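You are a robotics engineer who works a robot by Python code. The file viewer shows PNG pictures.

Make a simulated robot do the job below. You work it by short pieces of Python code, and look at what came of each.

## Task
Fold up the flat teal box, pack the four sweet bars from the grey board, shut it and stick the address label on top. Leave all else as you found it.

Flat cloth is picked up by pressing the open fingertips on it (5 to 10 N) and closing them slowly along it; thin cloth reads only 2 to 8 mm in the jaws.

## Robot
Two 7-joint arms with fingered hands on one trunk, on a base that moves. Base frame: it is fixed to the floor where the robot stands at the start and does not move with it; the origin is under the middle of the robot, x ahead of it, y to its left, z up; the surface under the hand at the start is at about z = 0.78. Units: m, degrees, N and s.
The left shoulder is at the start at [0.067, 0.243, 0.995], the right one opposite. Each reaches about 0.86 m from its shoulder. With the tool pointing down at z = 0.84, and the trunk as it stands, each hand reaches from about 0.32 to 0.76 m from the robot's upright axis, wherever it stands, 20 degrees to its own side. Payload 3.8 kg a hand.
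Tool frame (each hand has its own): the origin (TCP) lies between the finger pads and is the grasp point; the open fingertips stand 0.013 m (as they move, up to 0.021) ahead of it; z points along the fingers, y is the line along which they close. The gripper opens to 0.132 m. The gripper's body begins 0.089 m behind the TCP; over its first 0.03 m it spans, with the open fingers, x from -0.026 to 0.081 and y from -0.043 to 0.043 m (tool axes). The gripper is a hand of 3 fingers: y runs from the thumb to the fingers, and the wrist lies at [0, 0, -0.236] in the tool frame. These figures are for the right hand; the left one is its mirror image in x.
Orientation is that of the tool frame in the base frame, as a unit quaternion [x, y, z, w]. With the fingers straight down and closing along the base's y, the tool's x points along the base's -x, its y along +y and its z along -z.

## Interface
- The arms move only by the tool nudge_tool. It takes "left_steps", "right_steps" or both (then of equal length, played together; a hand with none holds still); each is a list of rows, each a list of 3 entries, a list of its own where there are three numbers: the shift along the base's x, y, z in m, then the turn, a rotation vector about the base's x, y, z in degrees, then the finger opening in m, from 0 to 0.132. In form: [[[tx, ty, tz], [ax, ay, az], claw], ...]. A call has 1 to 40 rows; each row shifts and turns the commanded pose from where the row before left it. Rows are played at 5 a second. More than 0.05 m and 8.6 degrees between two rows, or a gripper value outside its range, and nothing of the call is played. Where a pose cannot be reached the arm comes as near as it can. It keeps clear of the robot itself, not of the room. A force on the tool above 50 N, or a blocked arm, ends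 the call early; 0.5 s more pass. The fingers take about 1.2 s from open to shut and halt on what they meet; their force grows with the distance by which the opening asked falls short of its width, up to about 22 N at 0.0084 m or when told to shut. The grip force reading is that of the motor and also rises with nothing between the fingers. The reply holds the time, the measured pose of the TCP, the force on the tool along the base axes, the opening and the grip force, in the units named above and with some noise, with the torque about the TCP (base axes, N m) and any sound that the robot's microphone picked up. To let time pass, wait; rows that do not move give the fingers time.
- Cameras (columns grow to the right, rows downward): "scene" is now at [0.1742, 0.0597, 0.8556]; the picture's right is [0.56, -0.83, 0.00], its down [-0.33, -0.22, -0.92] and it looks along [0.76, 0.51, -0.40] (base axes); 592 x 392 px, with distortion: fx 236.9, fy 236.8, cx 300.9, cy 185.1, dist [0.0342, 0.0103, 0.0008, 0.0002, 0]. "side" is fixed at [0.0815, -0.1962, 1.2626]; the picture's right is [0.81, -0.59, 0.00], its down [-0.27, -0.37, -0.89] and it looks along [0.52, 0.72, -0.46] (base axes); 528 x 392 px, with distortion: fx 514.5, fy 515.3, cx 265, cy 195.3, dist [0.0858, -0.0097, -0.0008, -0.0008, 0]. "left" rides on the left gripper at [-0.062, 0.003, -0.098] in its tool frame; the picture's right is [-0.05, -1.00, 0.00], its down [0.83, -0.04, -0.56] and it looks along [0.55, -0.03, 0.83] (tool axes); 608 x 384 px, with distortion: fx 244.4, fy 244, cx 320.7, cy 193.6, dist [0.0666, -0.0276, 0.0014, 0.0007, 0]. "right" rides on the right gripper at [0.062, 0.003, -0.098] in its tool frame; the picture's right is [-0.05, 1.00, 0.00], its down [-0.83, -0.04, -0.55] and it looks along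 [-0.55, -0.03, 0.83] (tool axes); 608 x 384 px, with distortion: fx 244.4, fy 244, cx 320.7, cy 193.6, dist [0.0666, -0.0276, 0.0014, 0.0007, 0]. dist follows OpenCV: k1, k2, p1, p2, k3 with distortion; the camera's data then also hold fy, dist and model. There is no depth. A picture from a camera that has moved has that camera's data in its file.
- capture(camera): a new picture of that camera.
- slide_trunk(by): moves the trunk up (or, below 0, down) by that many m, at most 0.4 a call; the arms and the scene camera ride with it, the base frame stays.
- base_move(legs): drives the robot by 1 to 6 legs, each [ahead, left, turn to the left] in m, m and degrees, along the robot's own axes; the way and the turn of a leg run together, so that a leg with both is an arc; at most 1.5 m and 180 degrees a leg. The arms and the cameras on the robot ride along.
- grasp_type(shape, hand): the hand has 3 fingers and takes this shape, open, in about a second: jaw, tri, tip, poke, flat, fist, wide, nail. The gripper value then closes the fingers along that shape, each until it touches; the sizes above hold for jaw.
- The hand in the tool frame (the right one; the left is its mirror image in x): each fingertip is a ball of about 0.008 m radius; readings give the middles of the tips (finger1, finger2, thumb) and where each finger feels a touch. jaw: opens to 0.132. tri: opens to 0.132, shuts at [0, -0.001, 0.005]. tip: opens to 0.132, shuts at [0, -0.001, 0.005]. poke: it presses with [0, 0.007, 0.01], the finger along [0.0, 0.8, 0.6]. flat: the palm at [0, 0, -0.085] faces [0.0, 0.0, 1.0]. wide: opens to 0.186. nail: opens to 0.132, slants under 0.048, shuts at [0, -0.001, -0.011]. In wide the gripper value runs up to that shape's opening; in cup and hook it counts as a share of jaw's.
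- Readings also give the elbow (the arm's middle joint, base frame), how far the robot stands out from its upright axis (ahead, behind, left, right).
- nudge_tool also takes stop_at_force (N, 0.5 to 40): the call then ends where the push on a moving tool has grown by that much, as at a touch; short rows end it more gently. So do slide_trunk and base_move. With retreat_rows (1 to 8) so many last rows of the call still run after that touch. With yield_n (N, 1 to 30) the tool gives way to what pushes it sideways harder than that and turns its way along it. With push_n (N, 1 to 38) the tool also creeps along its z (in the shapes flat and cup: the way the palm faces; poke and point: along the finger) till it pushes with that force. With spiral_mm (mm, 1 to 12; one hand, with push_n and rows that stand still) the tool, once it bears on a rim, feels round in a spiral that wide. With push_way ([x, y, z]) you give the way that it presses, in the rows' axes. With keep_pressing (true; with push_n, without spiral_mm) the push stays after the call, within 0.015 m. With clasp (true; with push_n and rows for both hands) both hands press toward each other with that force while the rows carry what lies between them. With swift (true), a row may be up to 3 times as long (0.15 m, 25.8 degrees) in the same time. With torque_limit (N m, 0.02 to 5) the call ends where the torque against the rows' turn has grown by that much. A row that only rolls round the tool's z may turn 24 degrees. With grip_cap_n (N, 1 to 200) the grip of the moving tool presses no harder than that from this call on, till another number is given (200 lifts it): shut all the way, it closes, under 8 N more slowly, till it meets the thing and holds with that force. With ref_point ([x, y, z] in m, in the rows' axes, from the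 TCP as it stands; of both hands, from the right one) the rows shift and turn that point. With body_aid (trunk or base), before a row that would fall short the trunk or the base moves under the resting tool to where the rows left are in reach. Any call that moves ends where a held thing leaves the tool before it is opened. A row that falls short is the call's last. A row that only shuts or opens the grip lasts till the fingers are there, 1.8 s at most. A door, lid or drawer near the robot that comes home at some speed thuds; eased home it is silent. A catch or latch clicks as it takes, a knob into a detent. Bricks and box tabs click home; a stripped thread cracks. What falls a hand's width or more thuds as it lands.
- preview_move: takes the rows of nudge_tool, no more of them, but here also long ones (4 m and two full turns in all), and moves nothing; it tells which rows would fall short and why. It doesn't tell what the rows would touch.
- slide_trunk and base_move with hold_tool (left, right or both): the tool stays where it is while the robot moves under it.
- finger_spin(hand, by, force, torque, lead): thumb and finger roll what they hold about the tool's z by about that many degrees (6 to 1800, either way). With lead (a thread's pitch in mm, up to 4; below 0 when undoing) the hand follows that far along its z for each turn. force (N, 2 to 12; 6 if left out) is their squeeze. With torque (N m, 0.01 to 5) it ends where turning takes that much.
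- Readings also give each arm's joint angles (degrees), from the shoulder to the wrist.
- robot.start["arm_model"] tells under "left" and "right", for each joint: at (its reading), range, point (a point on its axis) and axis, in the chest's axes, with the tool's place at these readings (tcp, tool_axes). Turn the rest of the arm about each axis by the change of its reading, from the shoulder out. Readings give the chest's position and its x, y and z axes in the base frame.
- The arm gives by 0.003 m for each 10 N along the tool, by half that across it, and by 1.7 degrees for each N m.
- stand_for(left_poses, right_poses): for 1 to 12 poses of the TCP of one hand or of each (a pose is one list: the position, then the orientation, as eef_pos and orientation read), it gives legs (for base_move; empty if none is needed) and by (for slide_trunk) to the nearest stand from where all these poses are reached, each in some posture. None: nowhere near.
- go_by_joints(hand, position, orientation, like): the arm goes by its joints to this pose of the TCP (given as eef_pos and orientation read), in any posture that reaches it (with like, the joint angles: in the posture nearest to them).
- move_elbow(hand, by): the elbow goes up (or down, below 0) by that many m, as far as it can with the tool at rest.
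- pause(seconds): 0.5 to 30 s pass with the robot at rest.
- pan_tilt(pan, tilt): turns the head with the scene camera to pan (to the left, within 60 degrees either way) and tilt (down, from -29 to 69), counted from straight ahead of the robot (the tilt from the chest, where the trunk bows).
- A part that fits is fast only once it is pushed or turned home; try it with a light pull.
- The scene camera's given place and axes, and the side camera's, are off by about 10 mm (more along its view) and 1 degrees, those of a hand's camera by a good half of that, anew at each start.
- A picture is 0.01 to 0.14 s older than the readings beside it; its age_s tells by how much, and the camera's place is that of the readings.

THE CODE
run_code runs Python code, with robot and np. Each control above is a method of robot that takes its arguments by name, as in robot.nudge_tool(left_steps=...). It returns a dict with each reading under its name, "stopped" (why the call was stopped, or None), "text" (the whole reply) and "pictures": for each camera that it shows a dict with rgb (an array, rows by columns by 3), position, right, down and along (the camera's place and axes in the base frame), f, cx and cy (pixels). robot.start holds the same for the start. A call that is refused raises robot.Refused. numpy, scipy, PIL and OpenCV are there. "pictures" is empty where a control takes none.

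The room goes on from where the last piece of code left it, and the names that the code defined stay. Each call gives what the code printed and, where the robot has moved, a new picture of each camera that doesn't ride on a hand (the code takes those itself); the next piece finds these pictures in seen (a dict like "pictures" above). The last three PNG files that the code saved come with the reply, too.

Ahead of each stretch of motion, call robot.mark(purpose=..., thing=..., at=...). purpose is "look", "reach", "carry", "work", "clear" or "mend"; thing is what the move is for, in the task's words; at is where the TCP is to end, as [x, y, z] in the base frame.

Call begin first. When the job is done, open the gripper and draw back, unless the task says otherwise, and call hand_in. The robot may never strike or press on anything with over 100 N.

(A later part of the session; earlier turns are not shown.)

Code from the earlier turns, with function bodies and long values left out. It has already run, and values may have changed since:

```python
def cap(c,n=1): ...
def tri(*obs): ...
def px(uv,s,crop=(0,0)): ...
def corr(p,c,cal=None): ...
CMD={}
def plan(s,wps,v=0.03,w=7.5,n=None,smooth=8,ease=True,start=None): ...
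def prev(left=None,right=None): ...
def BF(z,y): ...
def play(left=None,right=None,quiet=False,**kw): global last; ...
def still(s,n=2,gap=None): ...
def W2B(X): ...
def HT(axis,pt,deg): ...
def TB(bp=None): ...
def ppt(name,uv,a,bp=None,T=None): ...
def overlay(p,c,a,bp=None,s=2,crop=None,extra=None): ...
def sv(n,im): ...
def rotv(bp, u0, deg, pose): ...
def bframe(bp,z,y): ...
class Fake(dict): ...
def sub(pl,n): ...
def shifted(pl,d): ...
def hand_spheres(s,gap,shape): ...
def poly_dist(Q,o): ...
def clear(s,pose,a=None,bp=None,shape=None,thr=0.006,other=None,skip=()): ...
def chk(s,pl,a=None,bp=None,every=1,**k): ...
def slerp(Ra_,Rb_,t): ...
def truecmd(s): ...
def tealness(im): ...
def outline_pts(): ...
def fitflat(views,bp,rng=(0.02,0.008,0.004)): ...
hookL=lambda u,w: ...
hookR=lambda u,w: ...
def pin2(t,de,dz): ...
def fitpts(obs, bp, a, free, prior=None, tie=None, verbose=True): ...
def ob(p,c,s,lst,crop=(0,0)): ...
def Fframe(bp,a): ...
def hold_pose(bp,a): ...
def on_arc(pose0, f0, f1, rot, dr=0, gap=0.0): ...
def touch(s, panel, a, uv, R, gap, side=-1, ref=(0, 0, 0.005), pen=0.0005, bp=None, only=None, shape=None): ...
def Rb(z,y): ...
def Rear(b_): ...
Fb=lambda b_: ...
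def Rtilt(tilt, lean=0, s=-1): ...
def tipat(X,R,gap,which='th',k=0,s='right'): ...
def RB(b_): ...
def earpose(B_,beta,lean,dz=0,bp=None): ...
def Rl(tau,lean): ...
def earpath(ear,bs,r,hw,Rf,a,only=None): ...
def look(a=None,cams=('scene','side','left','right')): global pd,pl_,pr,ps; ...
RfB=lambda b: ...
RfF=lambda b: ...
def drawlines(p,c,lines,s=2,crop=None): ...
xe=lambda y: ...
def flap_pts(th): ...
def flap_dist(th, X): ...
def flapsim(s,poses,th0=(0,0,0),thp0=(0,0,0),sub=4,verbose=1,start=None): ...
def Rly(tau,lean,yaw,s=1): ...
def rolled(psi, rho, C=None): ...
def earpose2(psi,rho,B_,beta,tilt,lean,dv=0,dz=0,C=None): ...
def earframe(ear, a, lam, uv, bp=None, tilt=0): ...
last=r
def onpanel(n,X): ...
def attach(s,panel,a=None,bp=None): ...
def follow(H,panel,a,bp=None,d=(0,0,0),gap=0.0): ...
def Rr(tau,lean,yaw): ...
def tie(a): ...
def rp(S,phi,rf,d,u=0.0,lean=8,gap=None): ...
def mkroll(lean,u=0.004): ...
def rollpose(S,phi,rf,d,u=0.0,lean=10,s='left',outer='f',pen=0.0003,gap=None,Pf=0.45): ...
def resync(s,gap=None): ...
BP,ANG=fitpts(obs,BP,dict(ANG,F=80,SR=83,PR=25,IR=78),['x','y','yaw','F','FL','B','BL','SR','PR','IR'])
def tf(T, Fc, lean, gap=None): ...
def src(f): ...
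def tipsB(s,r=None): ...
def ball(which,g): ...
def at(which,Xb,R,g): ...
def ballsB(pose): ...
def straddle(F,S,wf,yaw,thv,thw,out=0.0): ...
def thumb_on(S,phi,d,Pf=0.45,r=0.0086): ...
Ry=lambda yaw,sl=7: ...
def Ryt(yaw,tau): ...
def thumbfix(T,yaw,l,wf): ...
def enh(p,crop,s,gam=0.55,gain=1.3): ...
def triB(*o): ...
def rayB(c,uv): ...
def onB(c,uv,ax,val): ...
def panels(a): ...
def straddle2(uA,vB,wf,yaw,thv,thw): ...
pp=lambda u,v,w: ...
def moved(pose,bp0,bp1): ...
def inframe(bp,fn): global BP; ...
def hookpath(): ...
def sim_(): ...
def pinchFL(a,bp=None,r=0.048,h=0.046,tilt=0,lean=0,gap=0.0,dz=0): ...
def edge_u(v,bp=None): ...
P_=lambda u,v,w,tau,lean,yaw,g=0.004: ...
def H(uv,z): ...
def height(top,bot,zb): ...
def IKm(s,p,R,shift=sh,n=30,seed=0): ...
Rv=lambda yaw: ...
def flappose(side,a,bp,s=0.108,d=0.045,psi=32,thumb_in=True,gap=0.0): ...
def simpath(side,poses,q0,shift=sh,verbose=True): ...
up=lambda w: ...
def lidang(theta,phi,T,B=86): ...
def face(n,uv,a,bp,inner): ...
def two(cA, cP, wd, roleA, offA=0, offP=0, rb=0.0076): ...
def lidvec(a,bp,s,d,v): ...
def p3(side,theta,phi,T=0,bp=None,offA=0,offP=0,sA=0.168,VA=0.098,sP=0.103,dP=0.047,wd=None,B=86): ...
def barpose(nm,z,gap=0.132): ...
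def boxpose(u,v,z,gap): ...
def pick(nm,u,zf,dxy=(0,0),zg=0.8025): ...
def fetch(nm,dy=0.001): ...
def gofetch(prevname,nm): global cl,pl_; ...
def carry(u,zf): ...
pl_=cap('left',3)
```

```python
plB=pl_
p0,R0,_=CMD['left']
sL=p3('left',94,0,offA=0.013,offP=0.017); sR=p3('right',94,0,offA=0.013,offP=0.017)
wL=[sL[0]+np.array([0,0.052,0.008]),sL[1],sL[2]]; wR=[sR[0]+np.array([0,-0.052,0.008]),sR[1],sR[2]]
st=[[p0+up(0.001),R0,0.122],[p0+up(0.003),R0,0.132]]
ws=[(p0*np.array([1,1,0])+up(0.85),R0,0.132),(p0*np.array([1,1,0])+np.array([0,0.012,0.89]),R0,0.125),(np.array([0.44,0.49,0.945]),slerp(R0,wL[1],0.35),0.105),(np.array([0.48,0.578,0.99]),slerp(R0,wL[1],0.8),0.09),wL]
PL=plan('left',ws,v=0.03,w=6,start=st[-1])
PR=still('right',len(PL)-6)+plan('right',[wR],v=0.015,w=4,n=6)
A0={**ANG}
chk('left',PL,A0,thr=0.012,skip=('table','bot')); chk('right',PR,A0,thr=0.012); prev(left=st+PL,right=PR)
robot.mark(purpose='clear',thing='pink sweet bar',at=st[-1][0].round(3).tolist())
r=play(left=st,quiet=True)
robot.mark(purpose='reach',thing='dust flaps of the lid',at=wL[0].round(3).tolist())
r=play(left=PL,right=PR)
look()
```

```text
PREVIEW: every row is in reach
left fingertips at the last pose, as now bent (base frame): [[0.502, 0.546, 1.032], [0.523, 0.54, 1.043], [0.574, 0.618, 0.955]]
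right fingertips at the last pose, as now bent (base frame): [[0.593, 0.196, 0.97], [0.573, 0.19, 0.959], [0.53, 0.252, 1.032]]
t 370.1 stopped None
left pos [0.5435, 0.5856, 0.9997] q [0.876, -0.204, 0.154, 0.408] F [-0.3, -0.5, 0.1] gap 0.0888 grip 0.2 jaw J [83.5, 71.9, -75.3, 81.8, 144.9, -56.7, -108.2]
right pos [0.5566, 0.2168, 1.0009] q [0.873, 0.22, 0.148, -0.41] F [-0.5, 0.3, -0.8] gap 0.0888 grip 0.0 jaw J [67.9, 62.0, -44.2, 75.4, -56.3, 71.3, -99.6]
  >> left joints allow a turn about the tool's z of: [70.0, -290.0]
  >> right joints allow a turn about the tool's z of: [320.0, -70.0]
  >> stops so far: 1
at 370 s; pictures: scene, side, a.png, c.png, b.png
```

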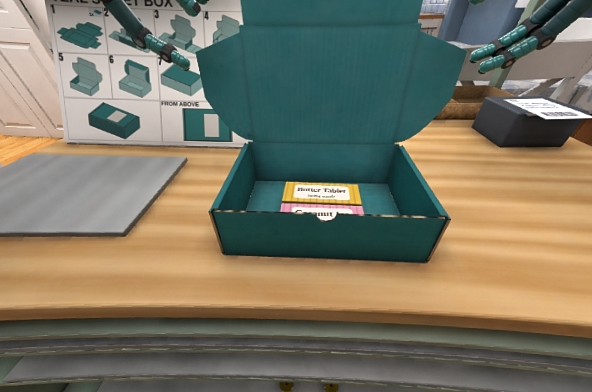

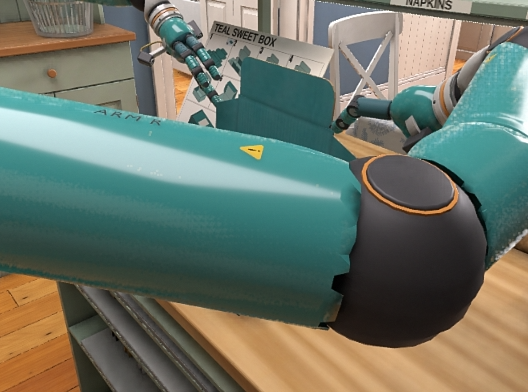

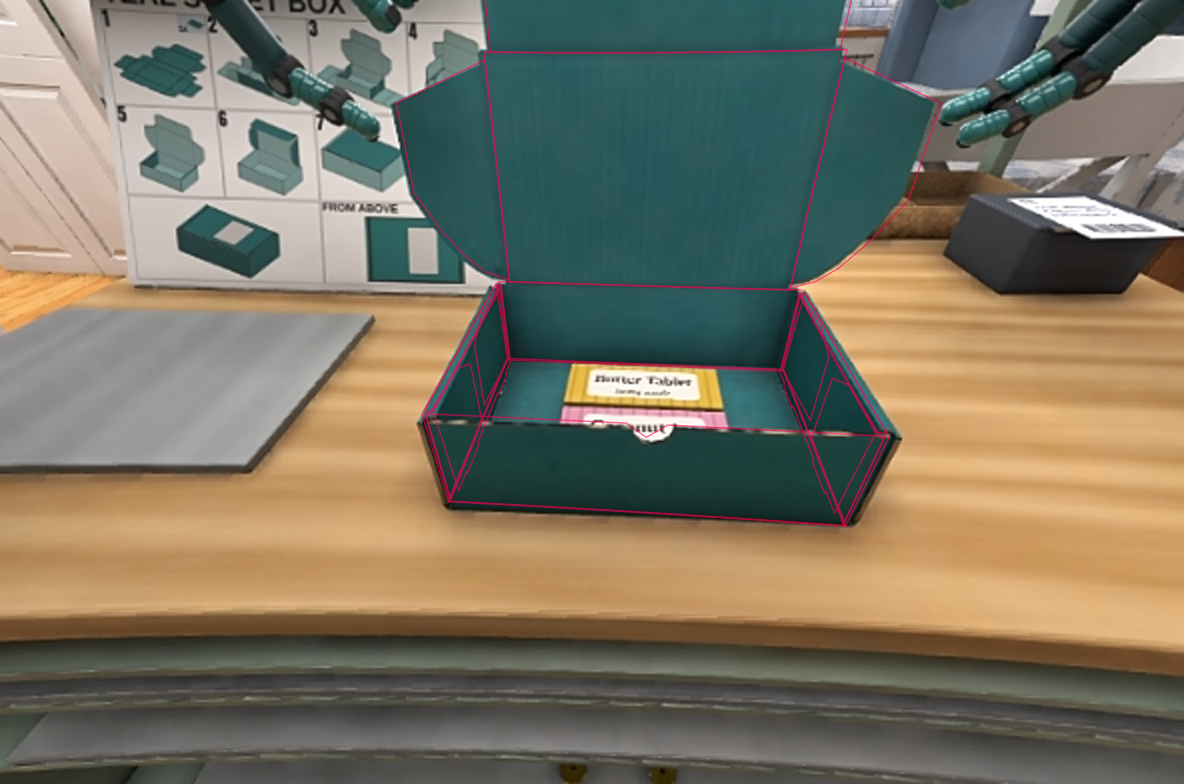

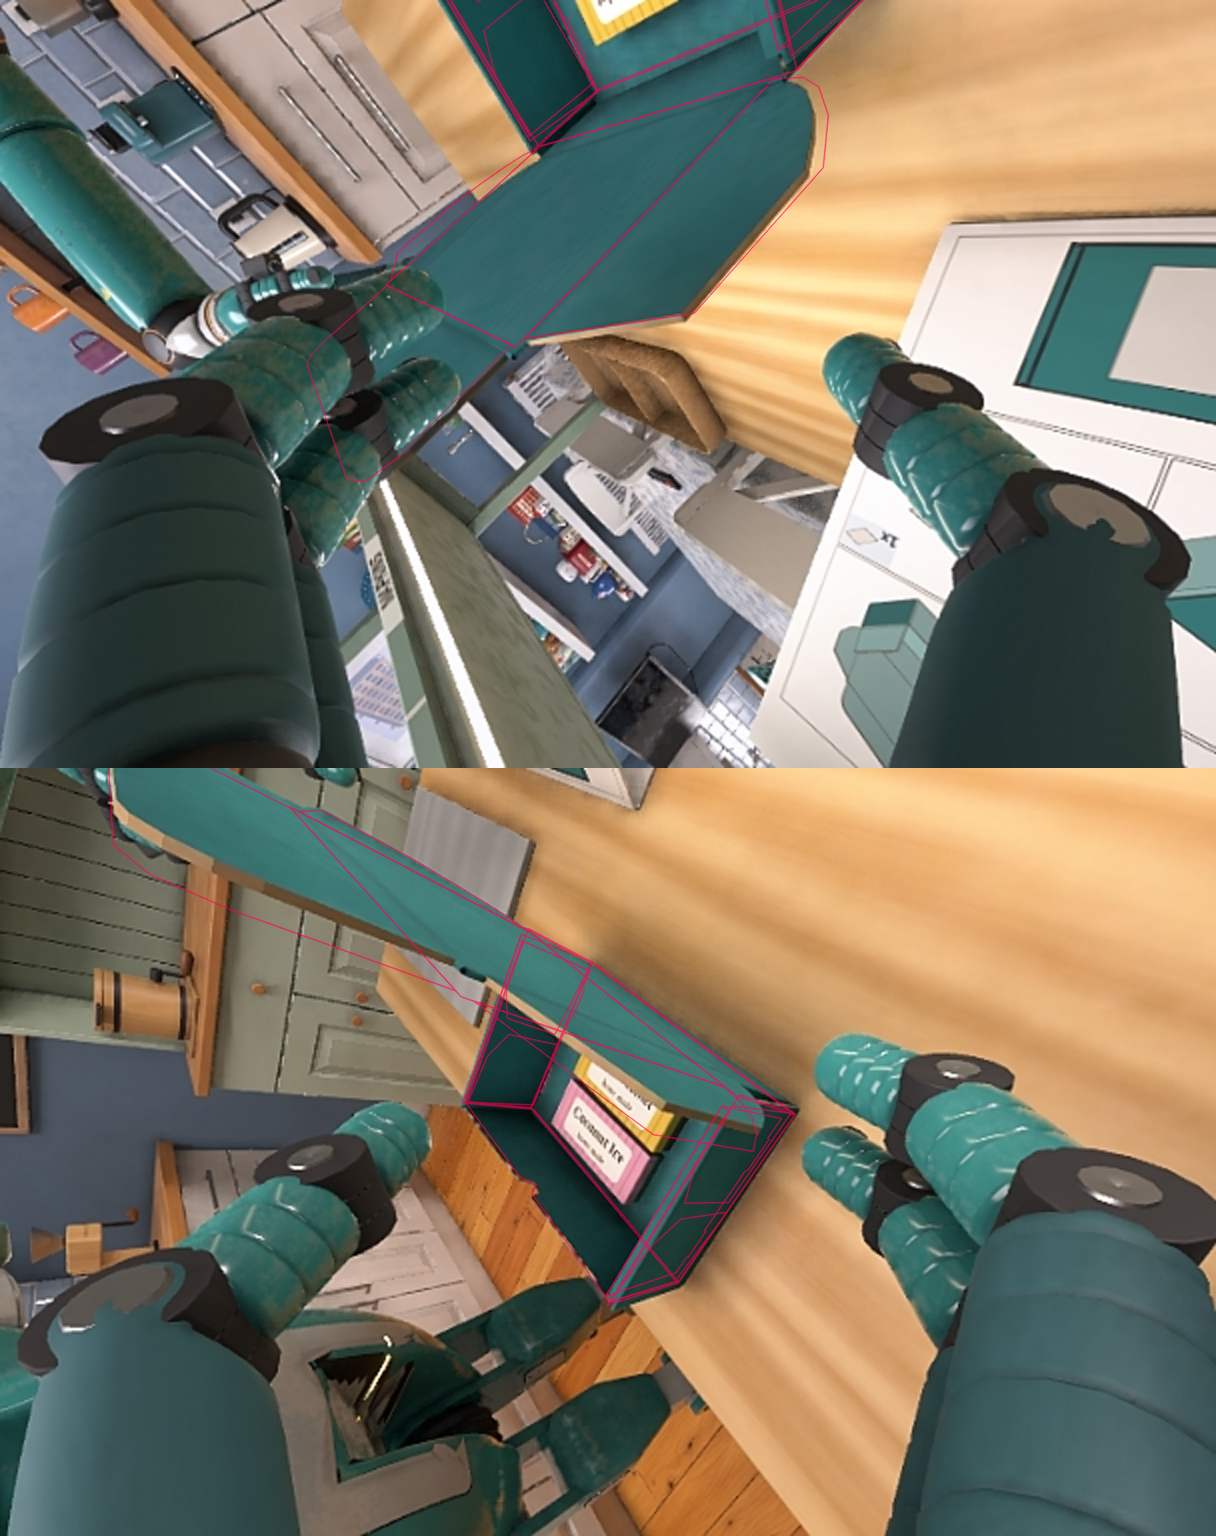

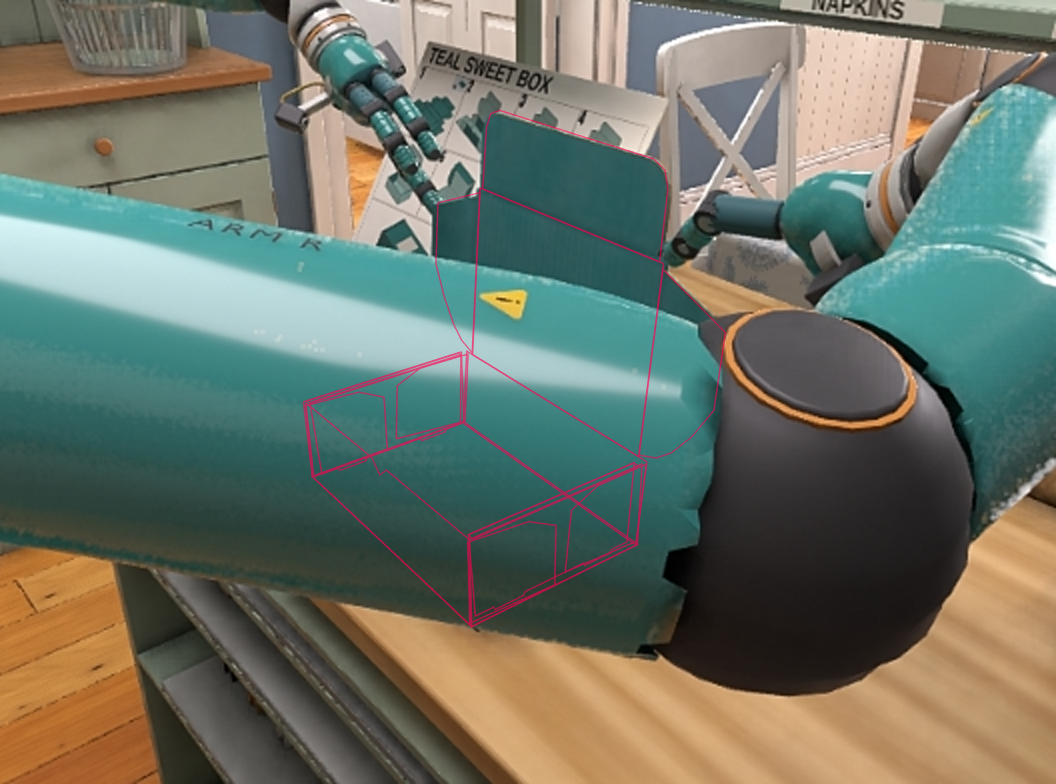

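```python
pl_=cap('left',8); pr=cap('right',8); ps=cap('scene',8); pd=cap('side',6)
sv('a.png',enh(pl_,(200,0,450,200),6,0.7,1.25))
sv('b.png',enh(pr,(200,50,420,290),6,0.7,1.25))
sv('c.png',enh(ps,(180,0,490,280),4,0.6,1.35))
```

```text
at 370 s; pictures: a.png, b.png, c.png
```

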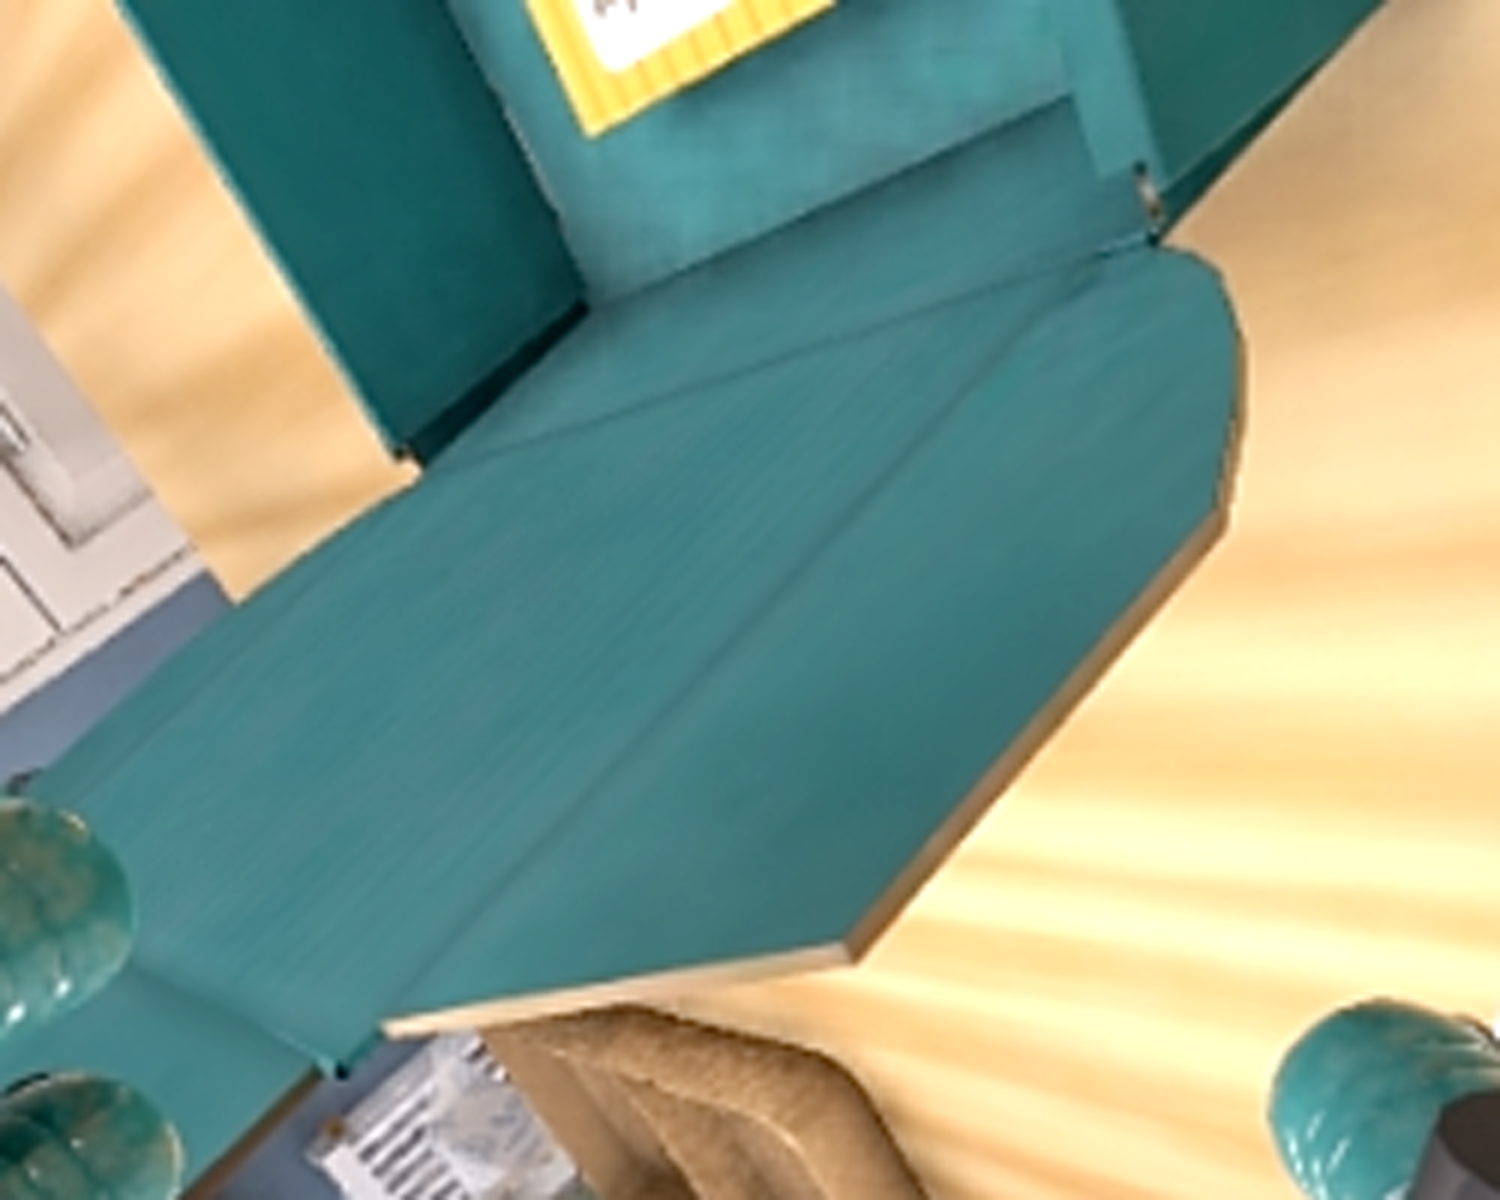

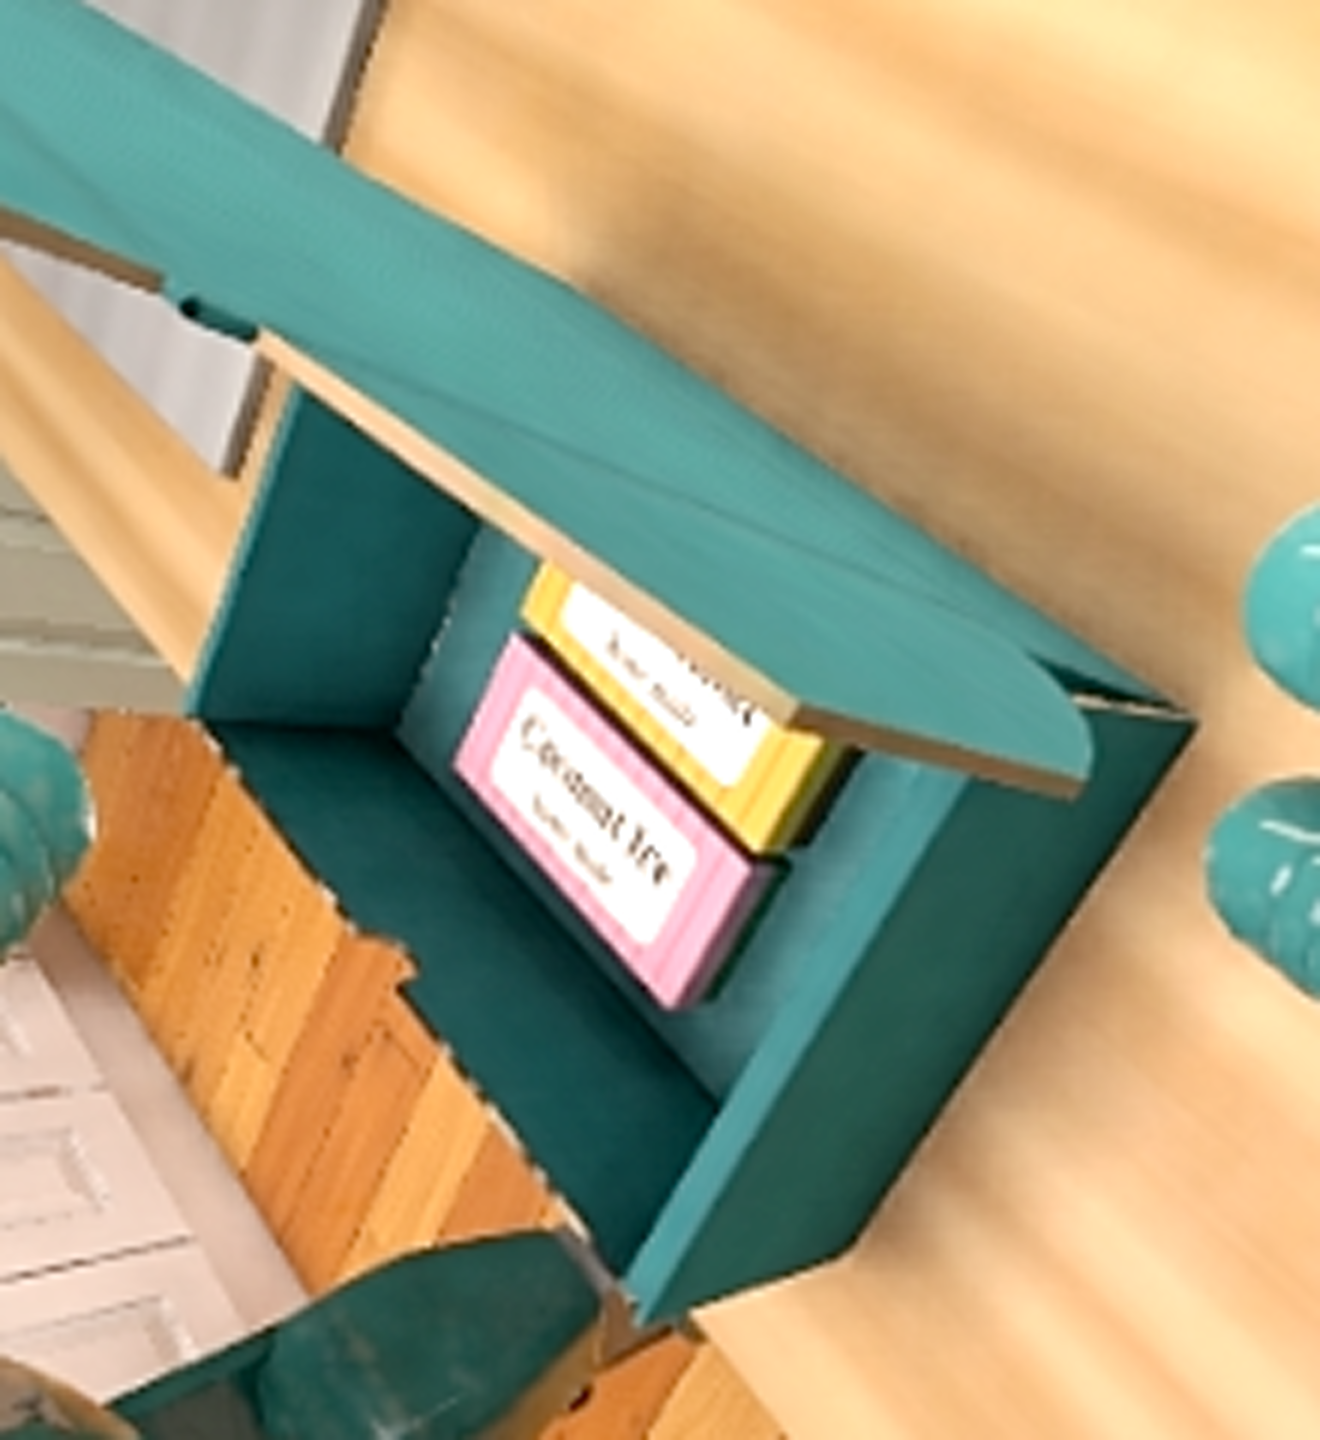

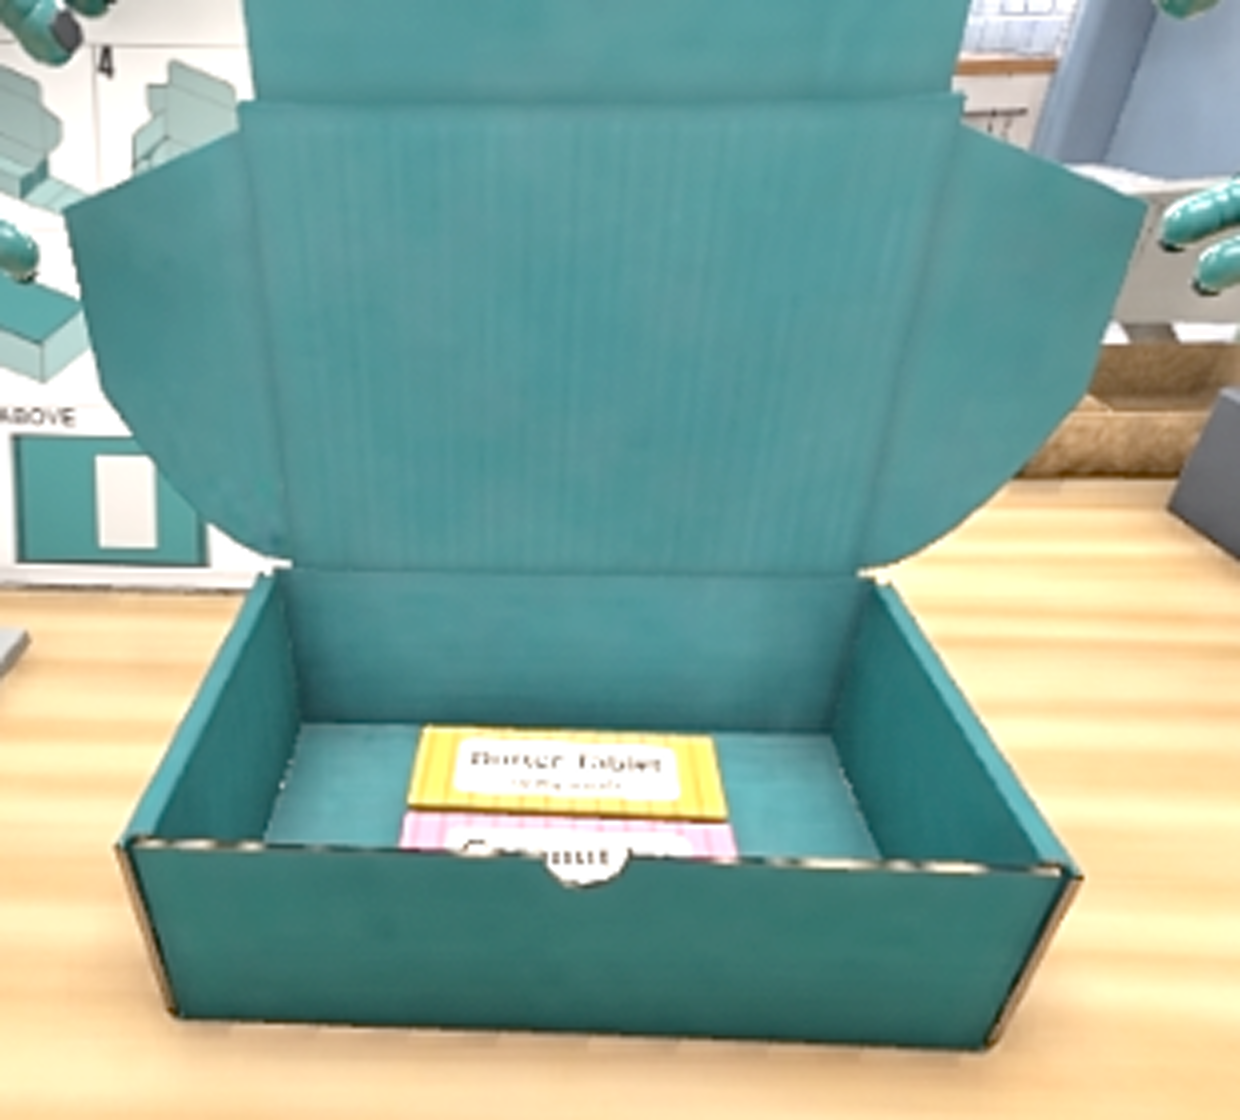

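```python
cs=corr(ps,'scene'); cl=corr(pl_,'left'); cr=corr(pr,'right')
S_=lambda q:(cs,px(q,4,(180,0))); L_=lambda q:(cl,px(q,6,(200,0))); R_=lambda q:(cr,px(q,6,(200,50)))
for nm,o in [('Lflap top',(L_((845,940)),S_((65,209)))),('Lflap low',(L_((1217,512)),S_((102,390)))),('Lroot',(L_((385,1020)),S_((240,133)))),('lidTL',(L_((335,1065)),S_((239,101)))),
             ('Rflap top',(R_((790,724)),S_((1147,205)))),('Rflap low',(R_((1075,797)),S_((1087,394)))),('Rroot',(R_((256,346)),S_((962,124)))),('lidTR',(R_((180,313)),S_((964,95)))),
             ('hingeL',(L_((1100,260)),S_((290,571)))),('floorBR',(L_((588,310)),S_((832,735)))),('FRtop',(R_((645,1325)),S_((1082,877)))),('FRbot',(R_((850,1252)),S_((992,1046)))),('FLtop',(R_((187,714)),S_((118,846))))]:
    X,e=tri(*o); print(nm,X,W2B(X).round(4),e)
print(onB(cr,R_((1197,722))[1],2,-0.002),onB(cr,R_((850,1252))[1],2,-0.002),onB(cr,R_((398,737))[1],2,0),onB(cs,S_((176,1016))[1],2,-0.002),onB(cs,S_((992,1046))[1],2,-0.002),onB(cs,S_((302,722))[1],2,0),onB(cs,S_((832,735))[1],2,0))
```

```text
Lflap top [0.5442 0.5782 0.9808] [0.0923 0.1766 0.1988] [0.002, 0.002]
Lflap low [0.5393 0.5774 0.924 ] [0.0874 0.1759 0.142 ] [0.0029, 0.0029]
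Lroot [0.5503 0.517  1.0024] [0.0973 0.1153 0.2204] [0.0018, 0.0018]
lidTL [0.5508 0.5162 1.0102] [0.0978 0.1145 0.2282] [0.0013, 0.0013]
Rflap top [0.5605 0.2268 0.9791] [ 0.1025 -0.175   0.1971] [0.0002, 0.0002]
Rflap low [0.5546 0.226  0.923 ] [ 0.0965 -0.1757  0.141 ] [0.0006, 0.0006]
Rroot [0.5603 0.2896 1.0021] [ 0.1034 -0.1122  0.2201] [0.0005, 0.0005]
lidTR [0.5608 0.2911 1.0093] [ 0.1039 -0.1107  0.2273] [0.0005, 0.0005]
hingeL [0.5367 0.514  0.8563] [0.0837 0.1126 0.0743] [0.0046, 0.0046]
floorBR [0.5404 0.283  0.7852] [ 0.0833 -0.1185  0.0032] [0.0044, 0.0044]
FRtop [0.3795 0.2708 0.8542] [-0.0777 -0.1279  0.0722] [0.0006, 0.0006]
FRbot [0.3811 0.2709 0.7823] [-0.0761 -0.1278  0.0003] [0.0009, 0.0009]
FLtop [0.3693 0.5208 0.8541] [-0.0836  0.1223  0.0721] [0.0006, 0.0006]
[ 0.0827 -0.1213 -0.002 ] [-0.0773 -0.1261 -0.002 ] [-0.0818  0.1154  0.    ] [-0.0825  0.1211 -0.002 ] [-0.0749 -0.1298 -0.002 ] [0.075  0.1173 0.    ] [ 0.0813 -0.1163  0.    ]
at 370 s; pictures: none, as the robot has not moved
```

```python
BP=np.array([0.455,0.3996,0.782,np.radians(2.4)]); ANG.update(B=85,Lid=-0.6)
def quant(side,pl,g0,step=0.0035):
    # keep gap changes at 3.5 mm or more, holding the pushing tip where it was planned
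    out=[]; g=g0; sP=-1 if side=='left' else 1
    for i,(p,R,gg) in enumerate(pl):
        if abs(gg-g)>=step: g=gg
        out.append([p+R[:,1]*sP*(gg-g)/2,R,g])
    return out
FOLD={}
for side in ('left','right'):
    pre=p3(side,95.5,0,offA=0.011,offP=0.016,B=85)
    a1=plan(side,[pre],v=0.016,w=4,n=4,ease=False)
    a2=[p3(side,95.5,0,offA=0.005,offP=0.010,B=85)]
    a3=[p3(side,95,ph,offA=0.001,offP=max(0,0.005*(1-ph/20)),B=85) for ph in (2,9,17,26,35,44,53,62,71,80,87,93)]
    FOLD[side]=a1+a2+quant(side,a3,a2[0][2])
    chk(side,a1+a2,ANG,thr=0.004)
    print([round(p[2],4) for p in FOLD[side]])
prev(left=FOLD['left'],right=FOLD['right'])
sv('a.png',np.vstack([overlay(pl_,'left',ANG,s=2),overlay(pr,'right',ANG,s=2)]))
```

```text
[np.float64(0.0888), np.float64(0.0884), np.float64(0.088), np.float64(0.0877), np.float64(0.0822), np.float64(0.0784), np.float64(0.0784), np.float64(0.0744), np.float64(0.0744), np.float64(0.0701), np.float64(0.0701), np.float64(0.0657), np.float64(0.0657), np.float64(0.0613), np.float64(0.0613), np.float64(0.0613), np.float64(0.0567)]
  r 4 ['T:thtip0 4']
[np.float64(0.0888), np.float64(0.0884), np.float64(0.088), np.float64(0.0877), np.float64(0.0822), np.float64(0.0786), np.float64(0.0786), np.float64(0.0786), np.float64(0.0786), np.float64(0.0742), np.float64(0.0742), np.float64(0.0742), np.float64(0.0694), np.float64(0.0694), np.float64(0.0654), np.float64(0.0654), np.float64(0.0654)]
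PREVIEW: every row is in reach
left fingertips at the last pose, as now bent (base frame): [[0.527, 0.491, 1.04], [0.548, 0.5, 1.032], [0.489, 0.523, 0.946]]
right fingertips at the last pose, as now bent (base frame): [[0.511, 0.274, 0.947], [0.491, 0.281, 0.958], [0.558, 0.311, 1.036]]
at 370 s; pictures: scene, side, a.png
```

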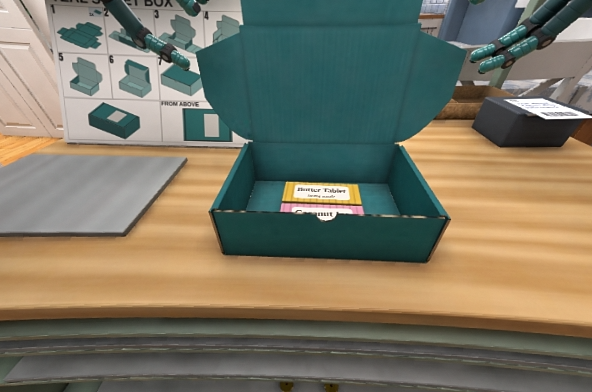

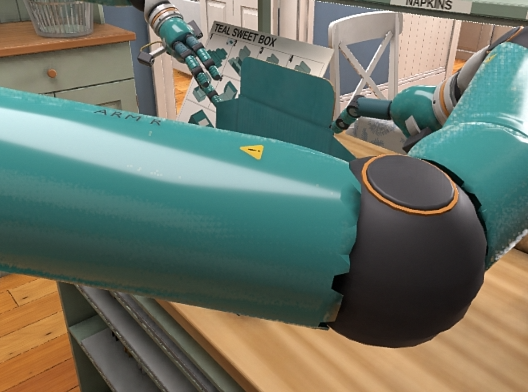

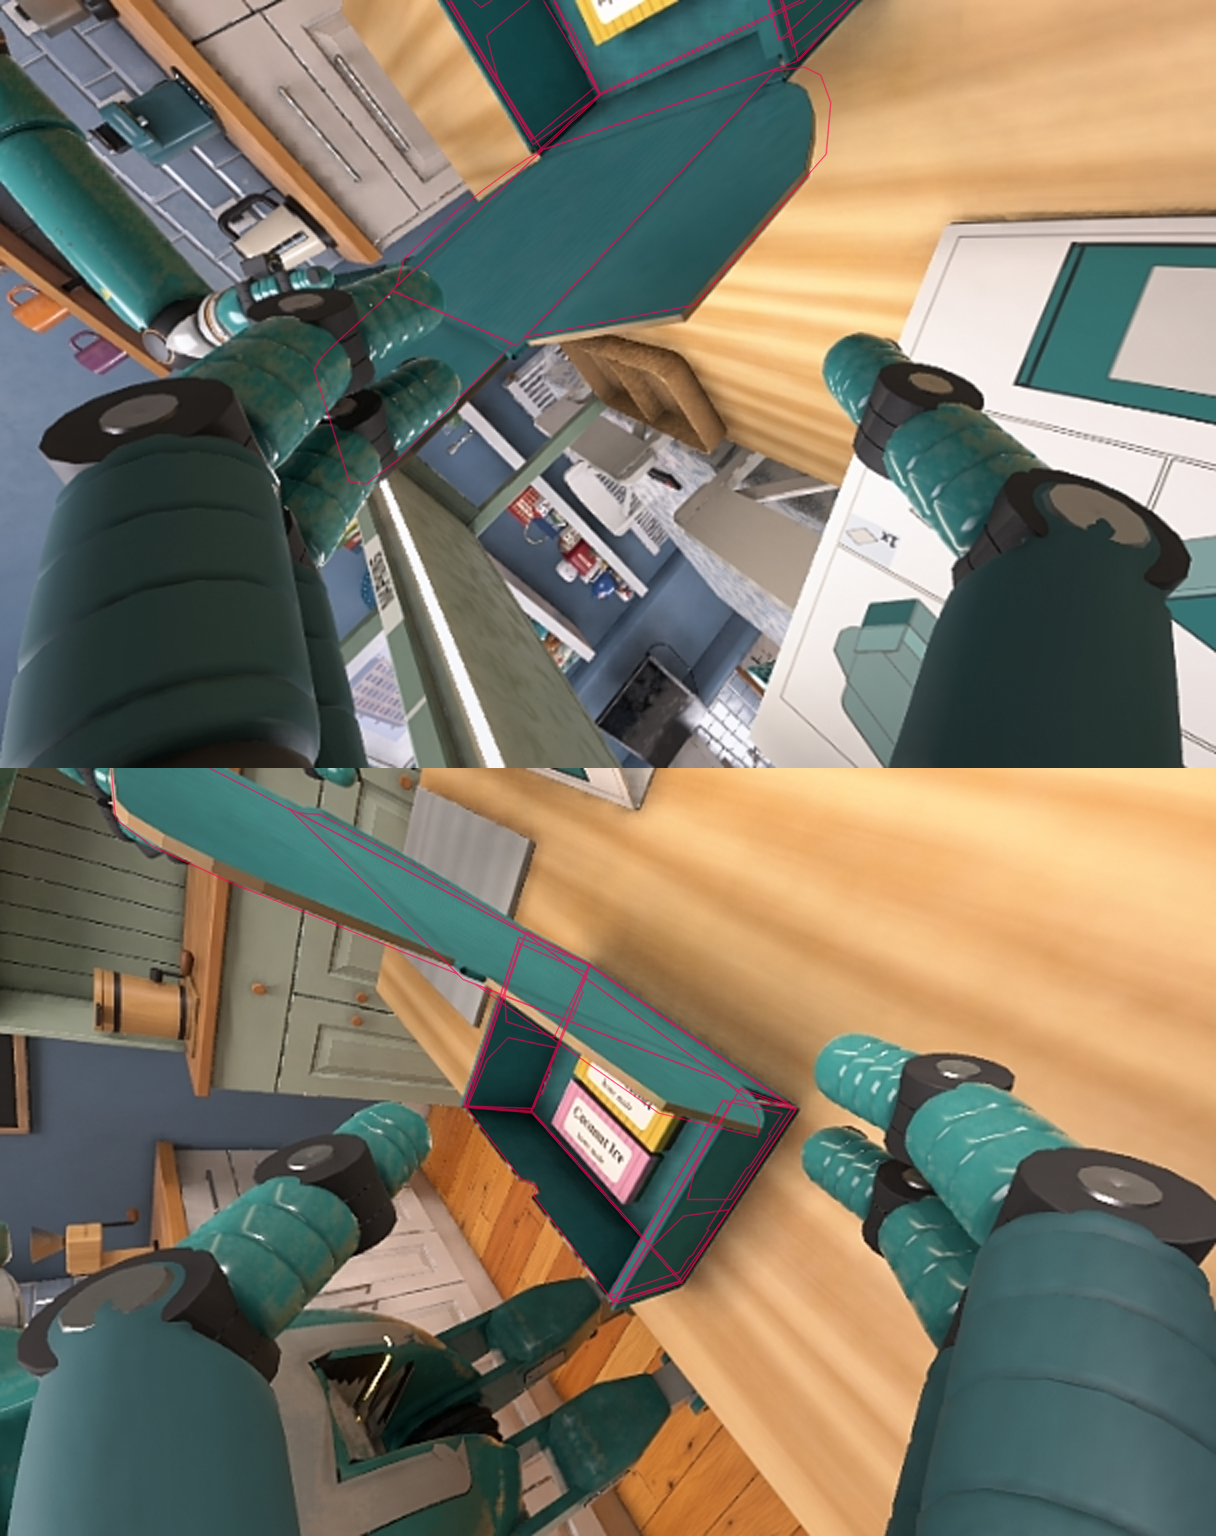

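```python
for side in FOLD:
    for i in range(4): FOLD[side][i][2]=CMD[side][2]
robot.mark(purpose='reach',thing='dust flaps of the lid',at=FOLD['left'][4][0].round(3).tolist())
r=play(left=FOLD['left'][:5],right=FOLD['right'][:5],quiet=True)
print(r['stopped'],r['left_contact_force'],r['right_contact_force'])
robot.mark(purpose='work',thing='dust flaps of the lid',at=FOLD['left'][-1][0].round(3).tolist())
r=play(left=FOLD['left'][5:]+FOLD['left'][-1:],right=FOLD['right'][5:]+FOLD['right'][-1:])
ANG.update(DL=93,DR=93,Lid=0)
look()
```

```text
None [-0.4, -0.1, 0.0] [-0.2, -1.0, 0.0]
t 375.1 stopped None
left pos [0.5123, 0.5144, 0.9932] q [0.792, 0.262, -0.043, 0.549] F [-0.2, 3.5, 0.6] gap 0.0571 grip 0.1 jaw J [66.6, 71.2, -62.4, 98.0, 147.1, -35.8, -51.3]
right pos [0.528, 0.2882, 0.9975] q [0.809, -0.266, -0.099, -0.515] F [-1.2, -2.6, 0.4] gap 0.0673 grip 0.1 jaw J [63.2, 62.8, -48.9, 88.0, -47.1, 53.1, -37.7]
  >> left_touch: [-, [0.0193, 0.037, 0.0071], [-0.0047, -0.0431, 0.015]]
  >> right_touch: [-, [-0.0152, 0.0421, 0.0142], [0.0059, -0.0489, 0.013]]
  >> left joints allow a turn about the tool's z of: [140.0, -230.0]
  >> right joints allow a turn about the tool's z of: [270.0, -140.0]
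  >> stops so far: 1
at 375 s; pictures: scene, side, a.png, c.png, b.png
```

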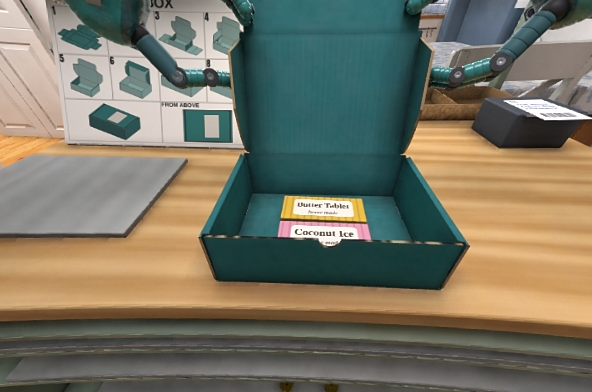

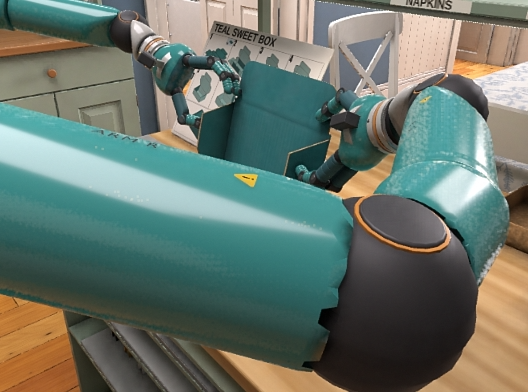

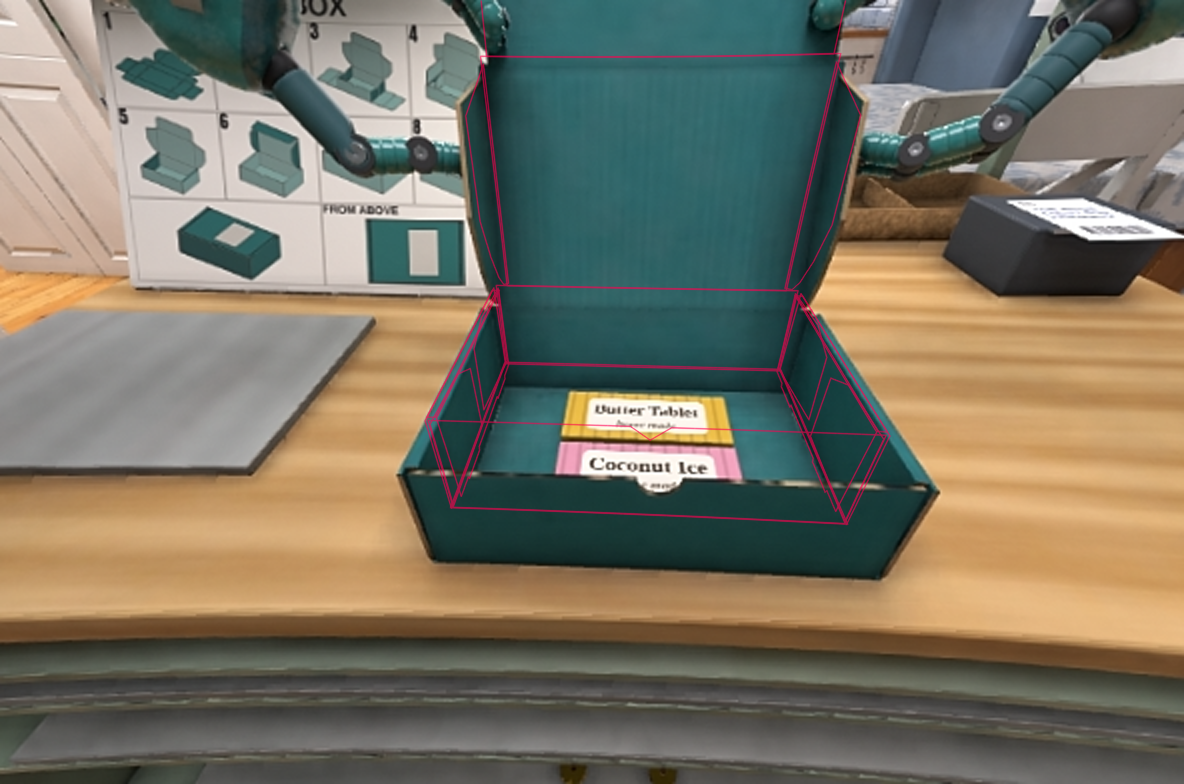

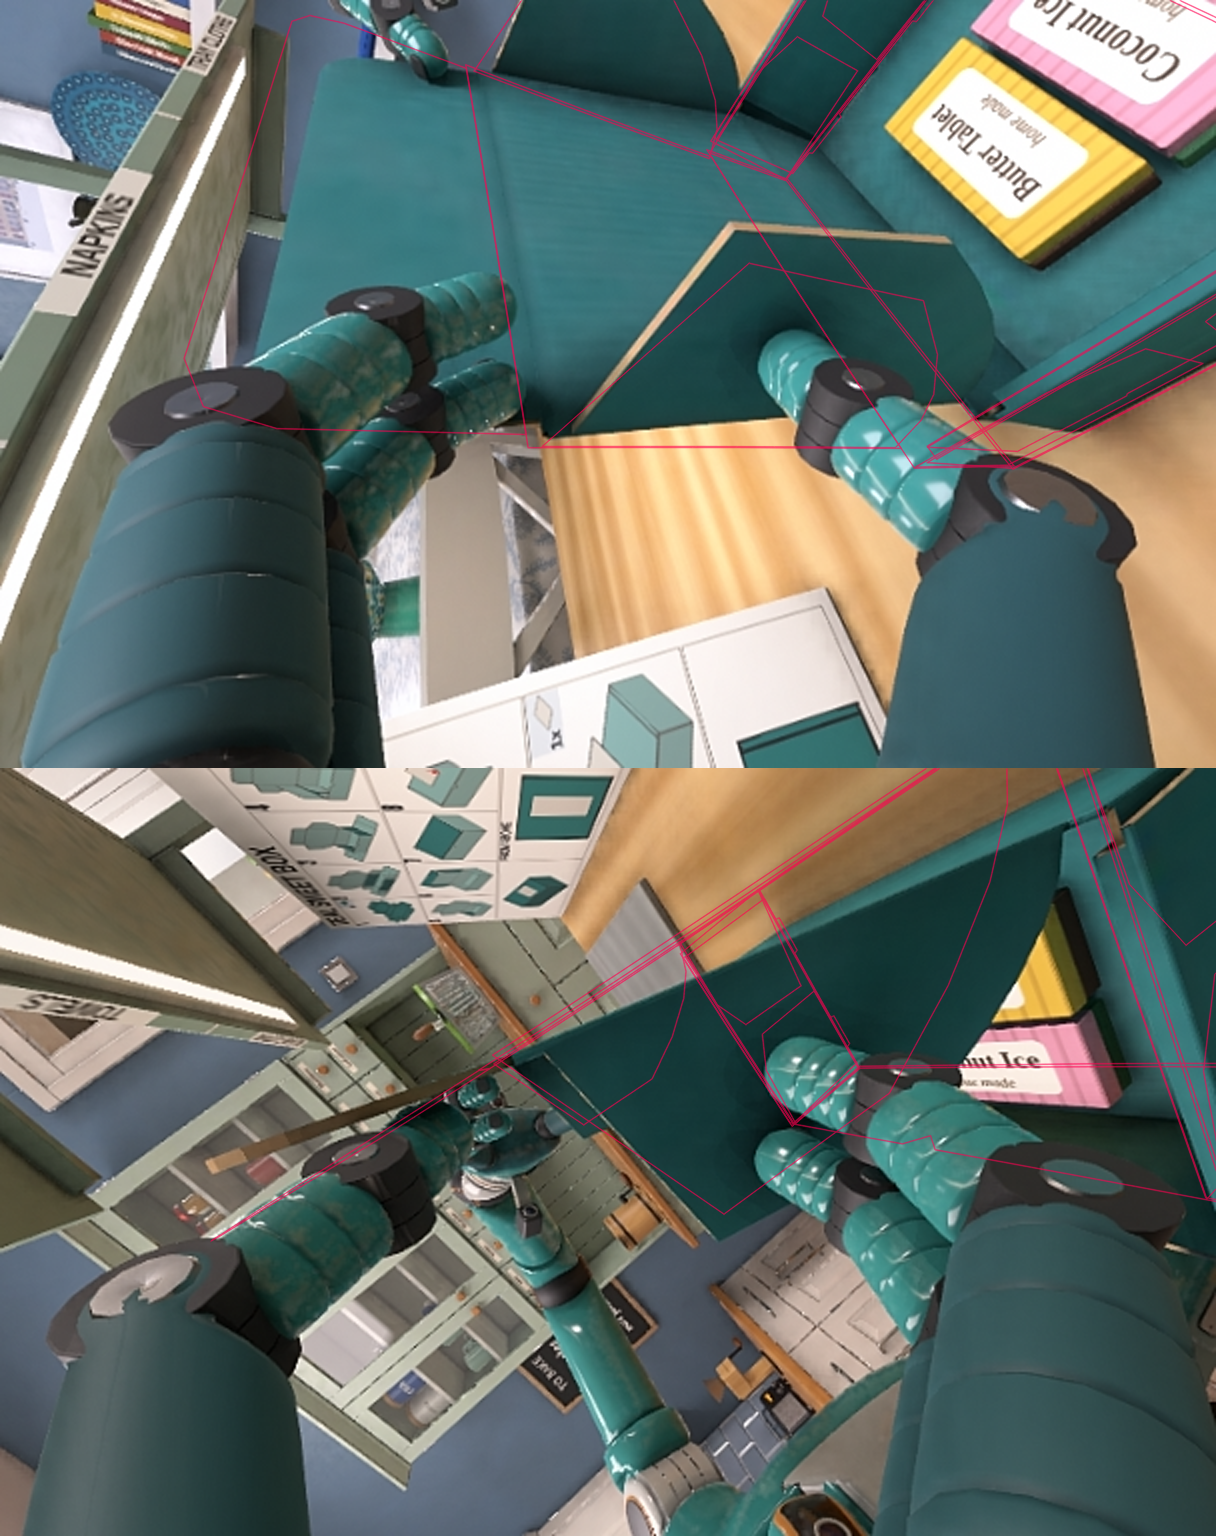

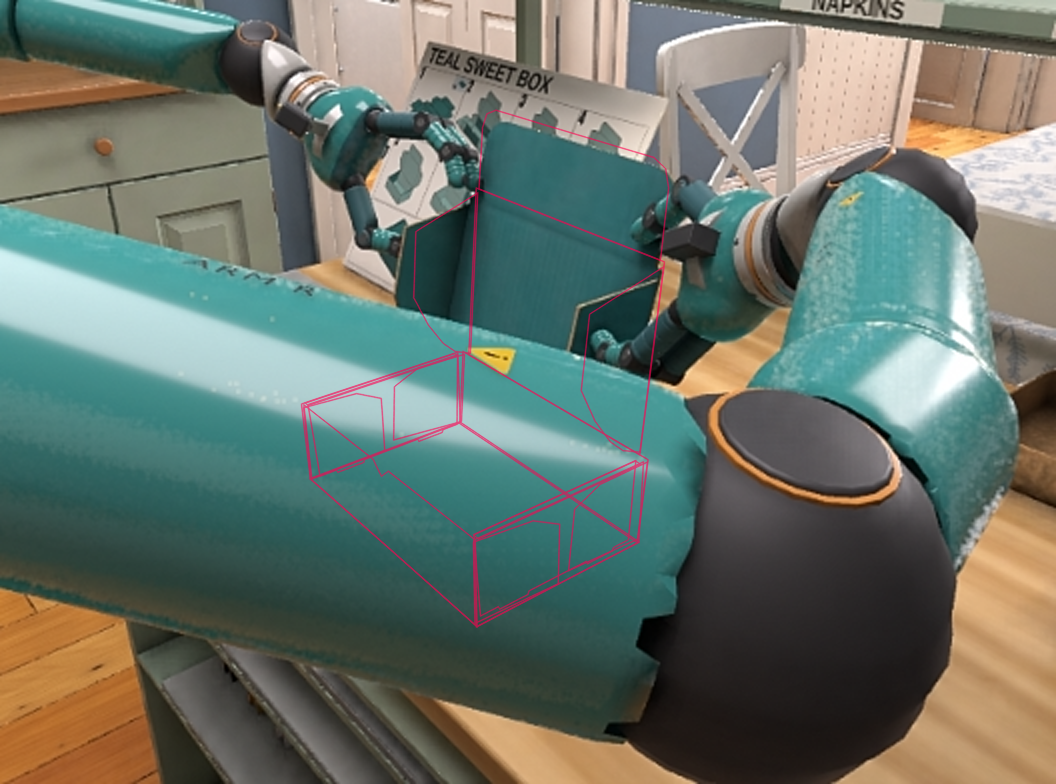

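```python
pl_=cap('left',8); pr=cap('right',8); ps=cap('scene',8); pd=cap('side',6)
sv('a.png',enh(pl_,(150,0,560,240),4,0.6,1.3))
sv('b.png',enh(pd,(180,50,360,200),7,0.6,1.3))
sv('c.png',enh(ps,(180,0,490,300),4,0.6,1.35))
print(last['left_fingertips'],last['right_fingertips'])
```

```text
[[-0.0117, 0.0363, 0.0048], [0.0125, 0.0359, 0.0047], [0.0001, -0.0383, 0.0029]] [[0.0123, 0.041, 0.0051], [-0.0123, 0.0392, 0.0056], [-0.0002, -0.0432, 0.0035]]
at 375 s; pictures: a.png, b.png, c.png
```

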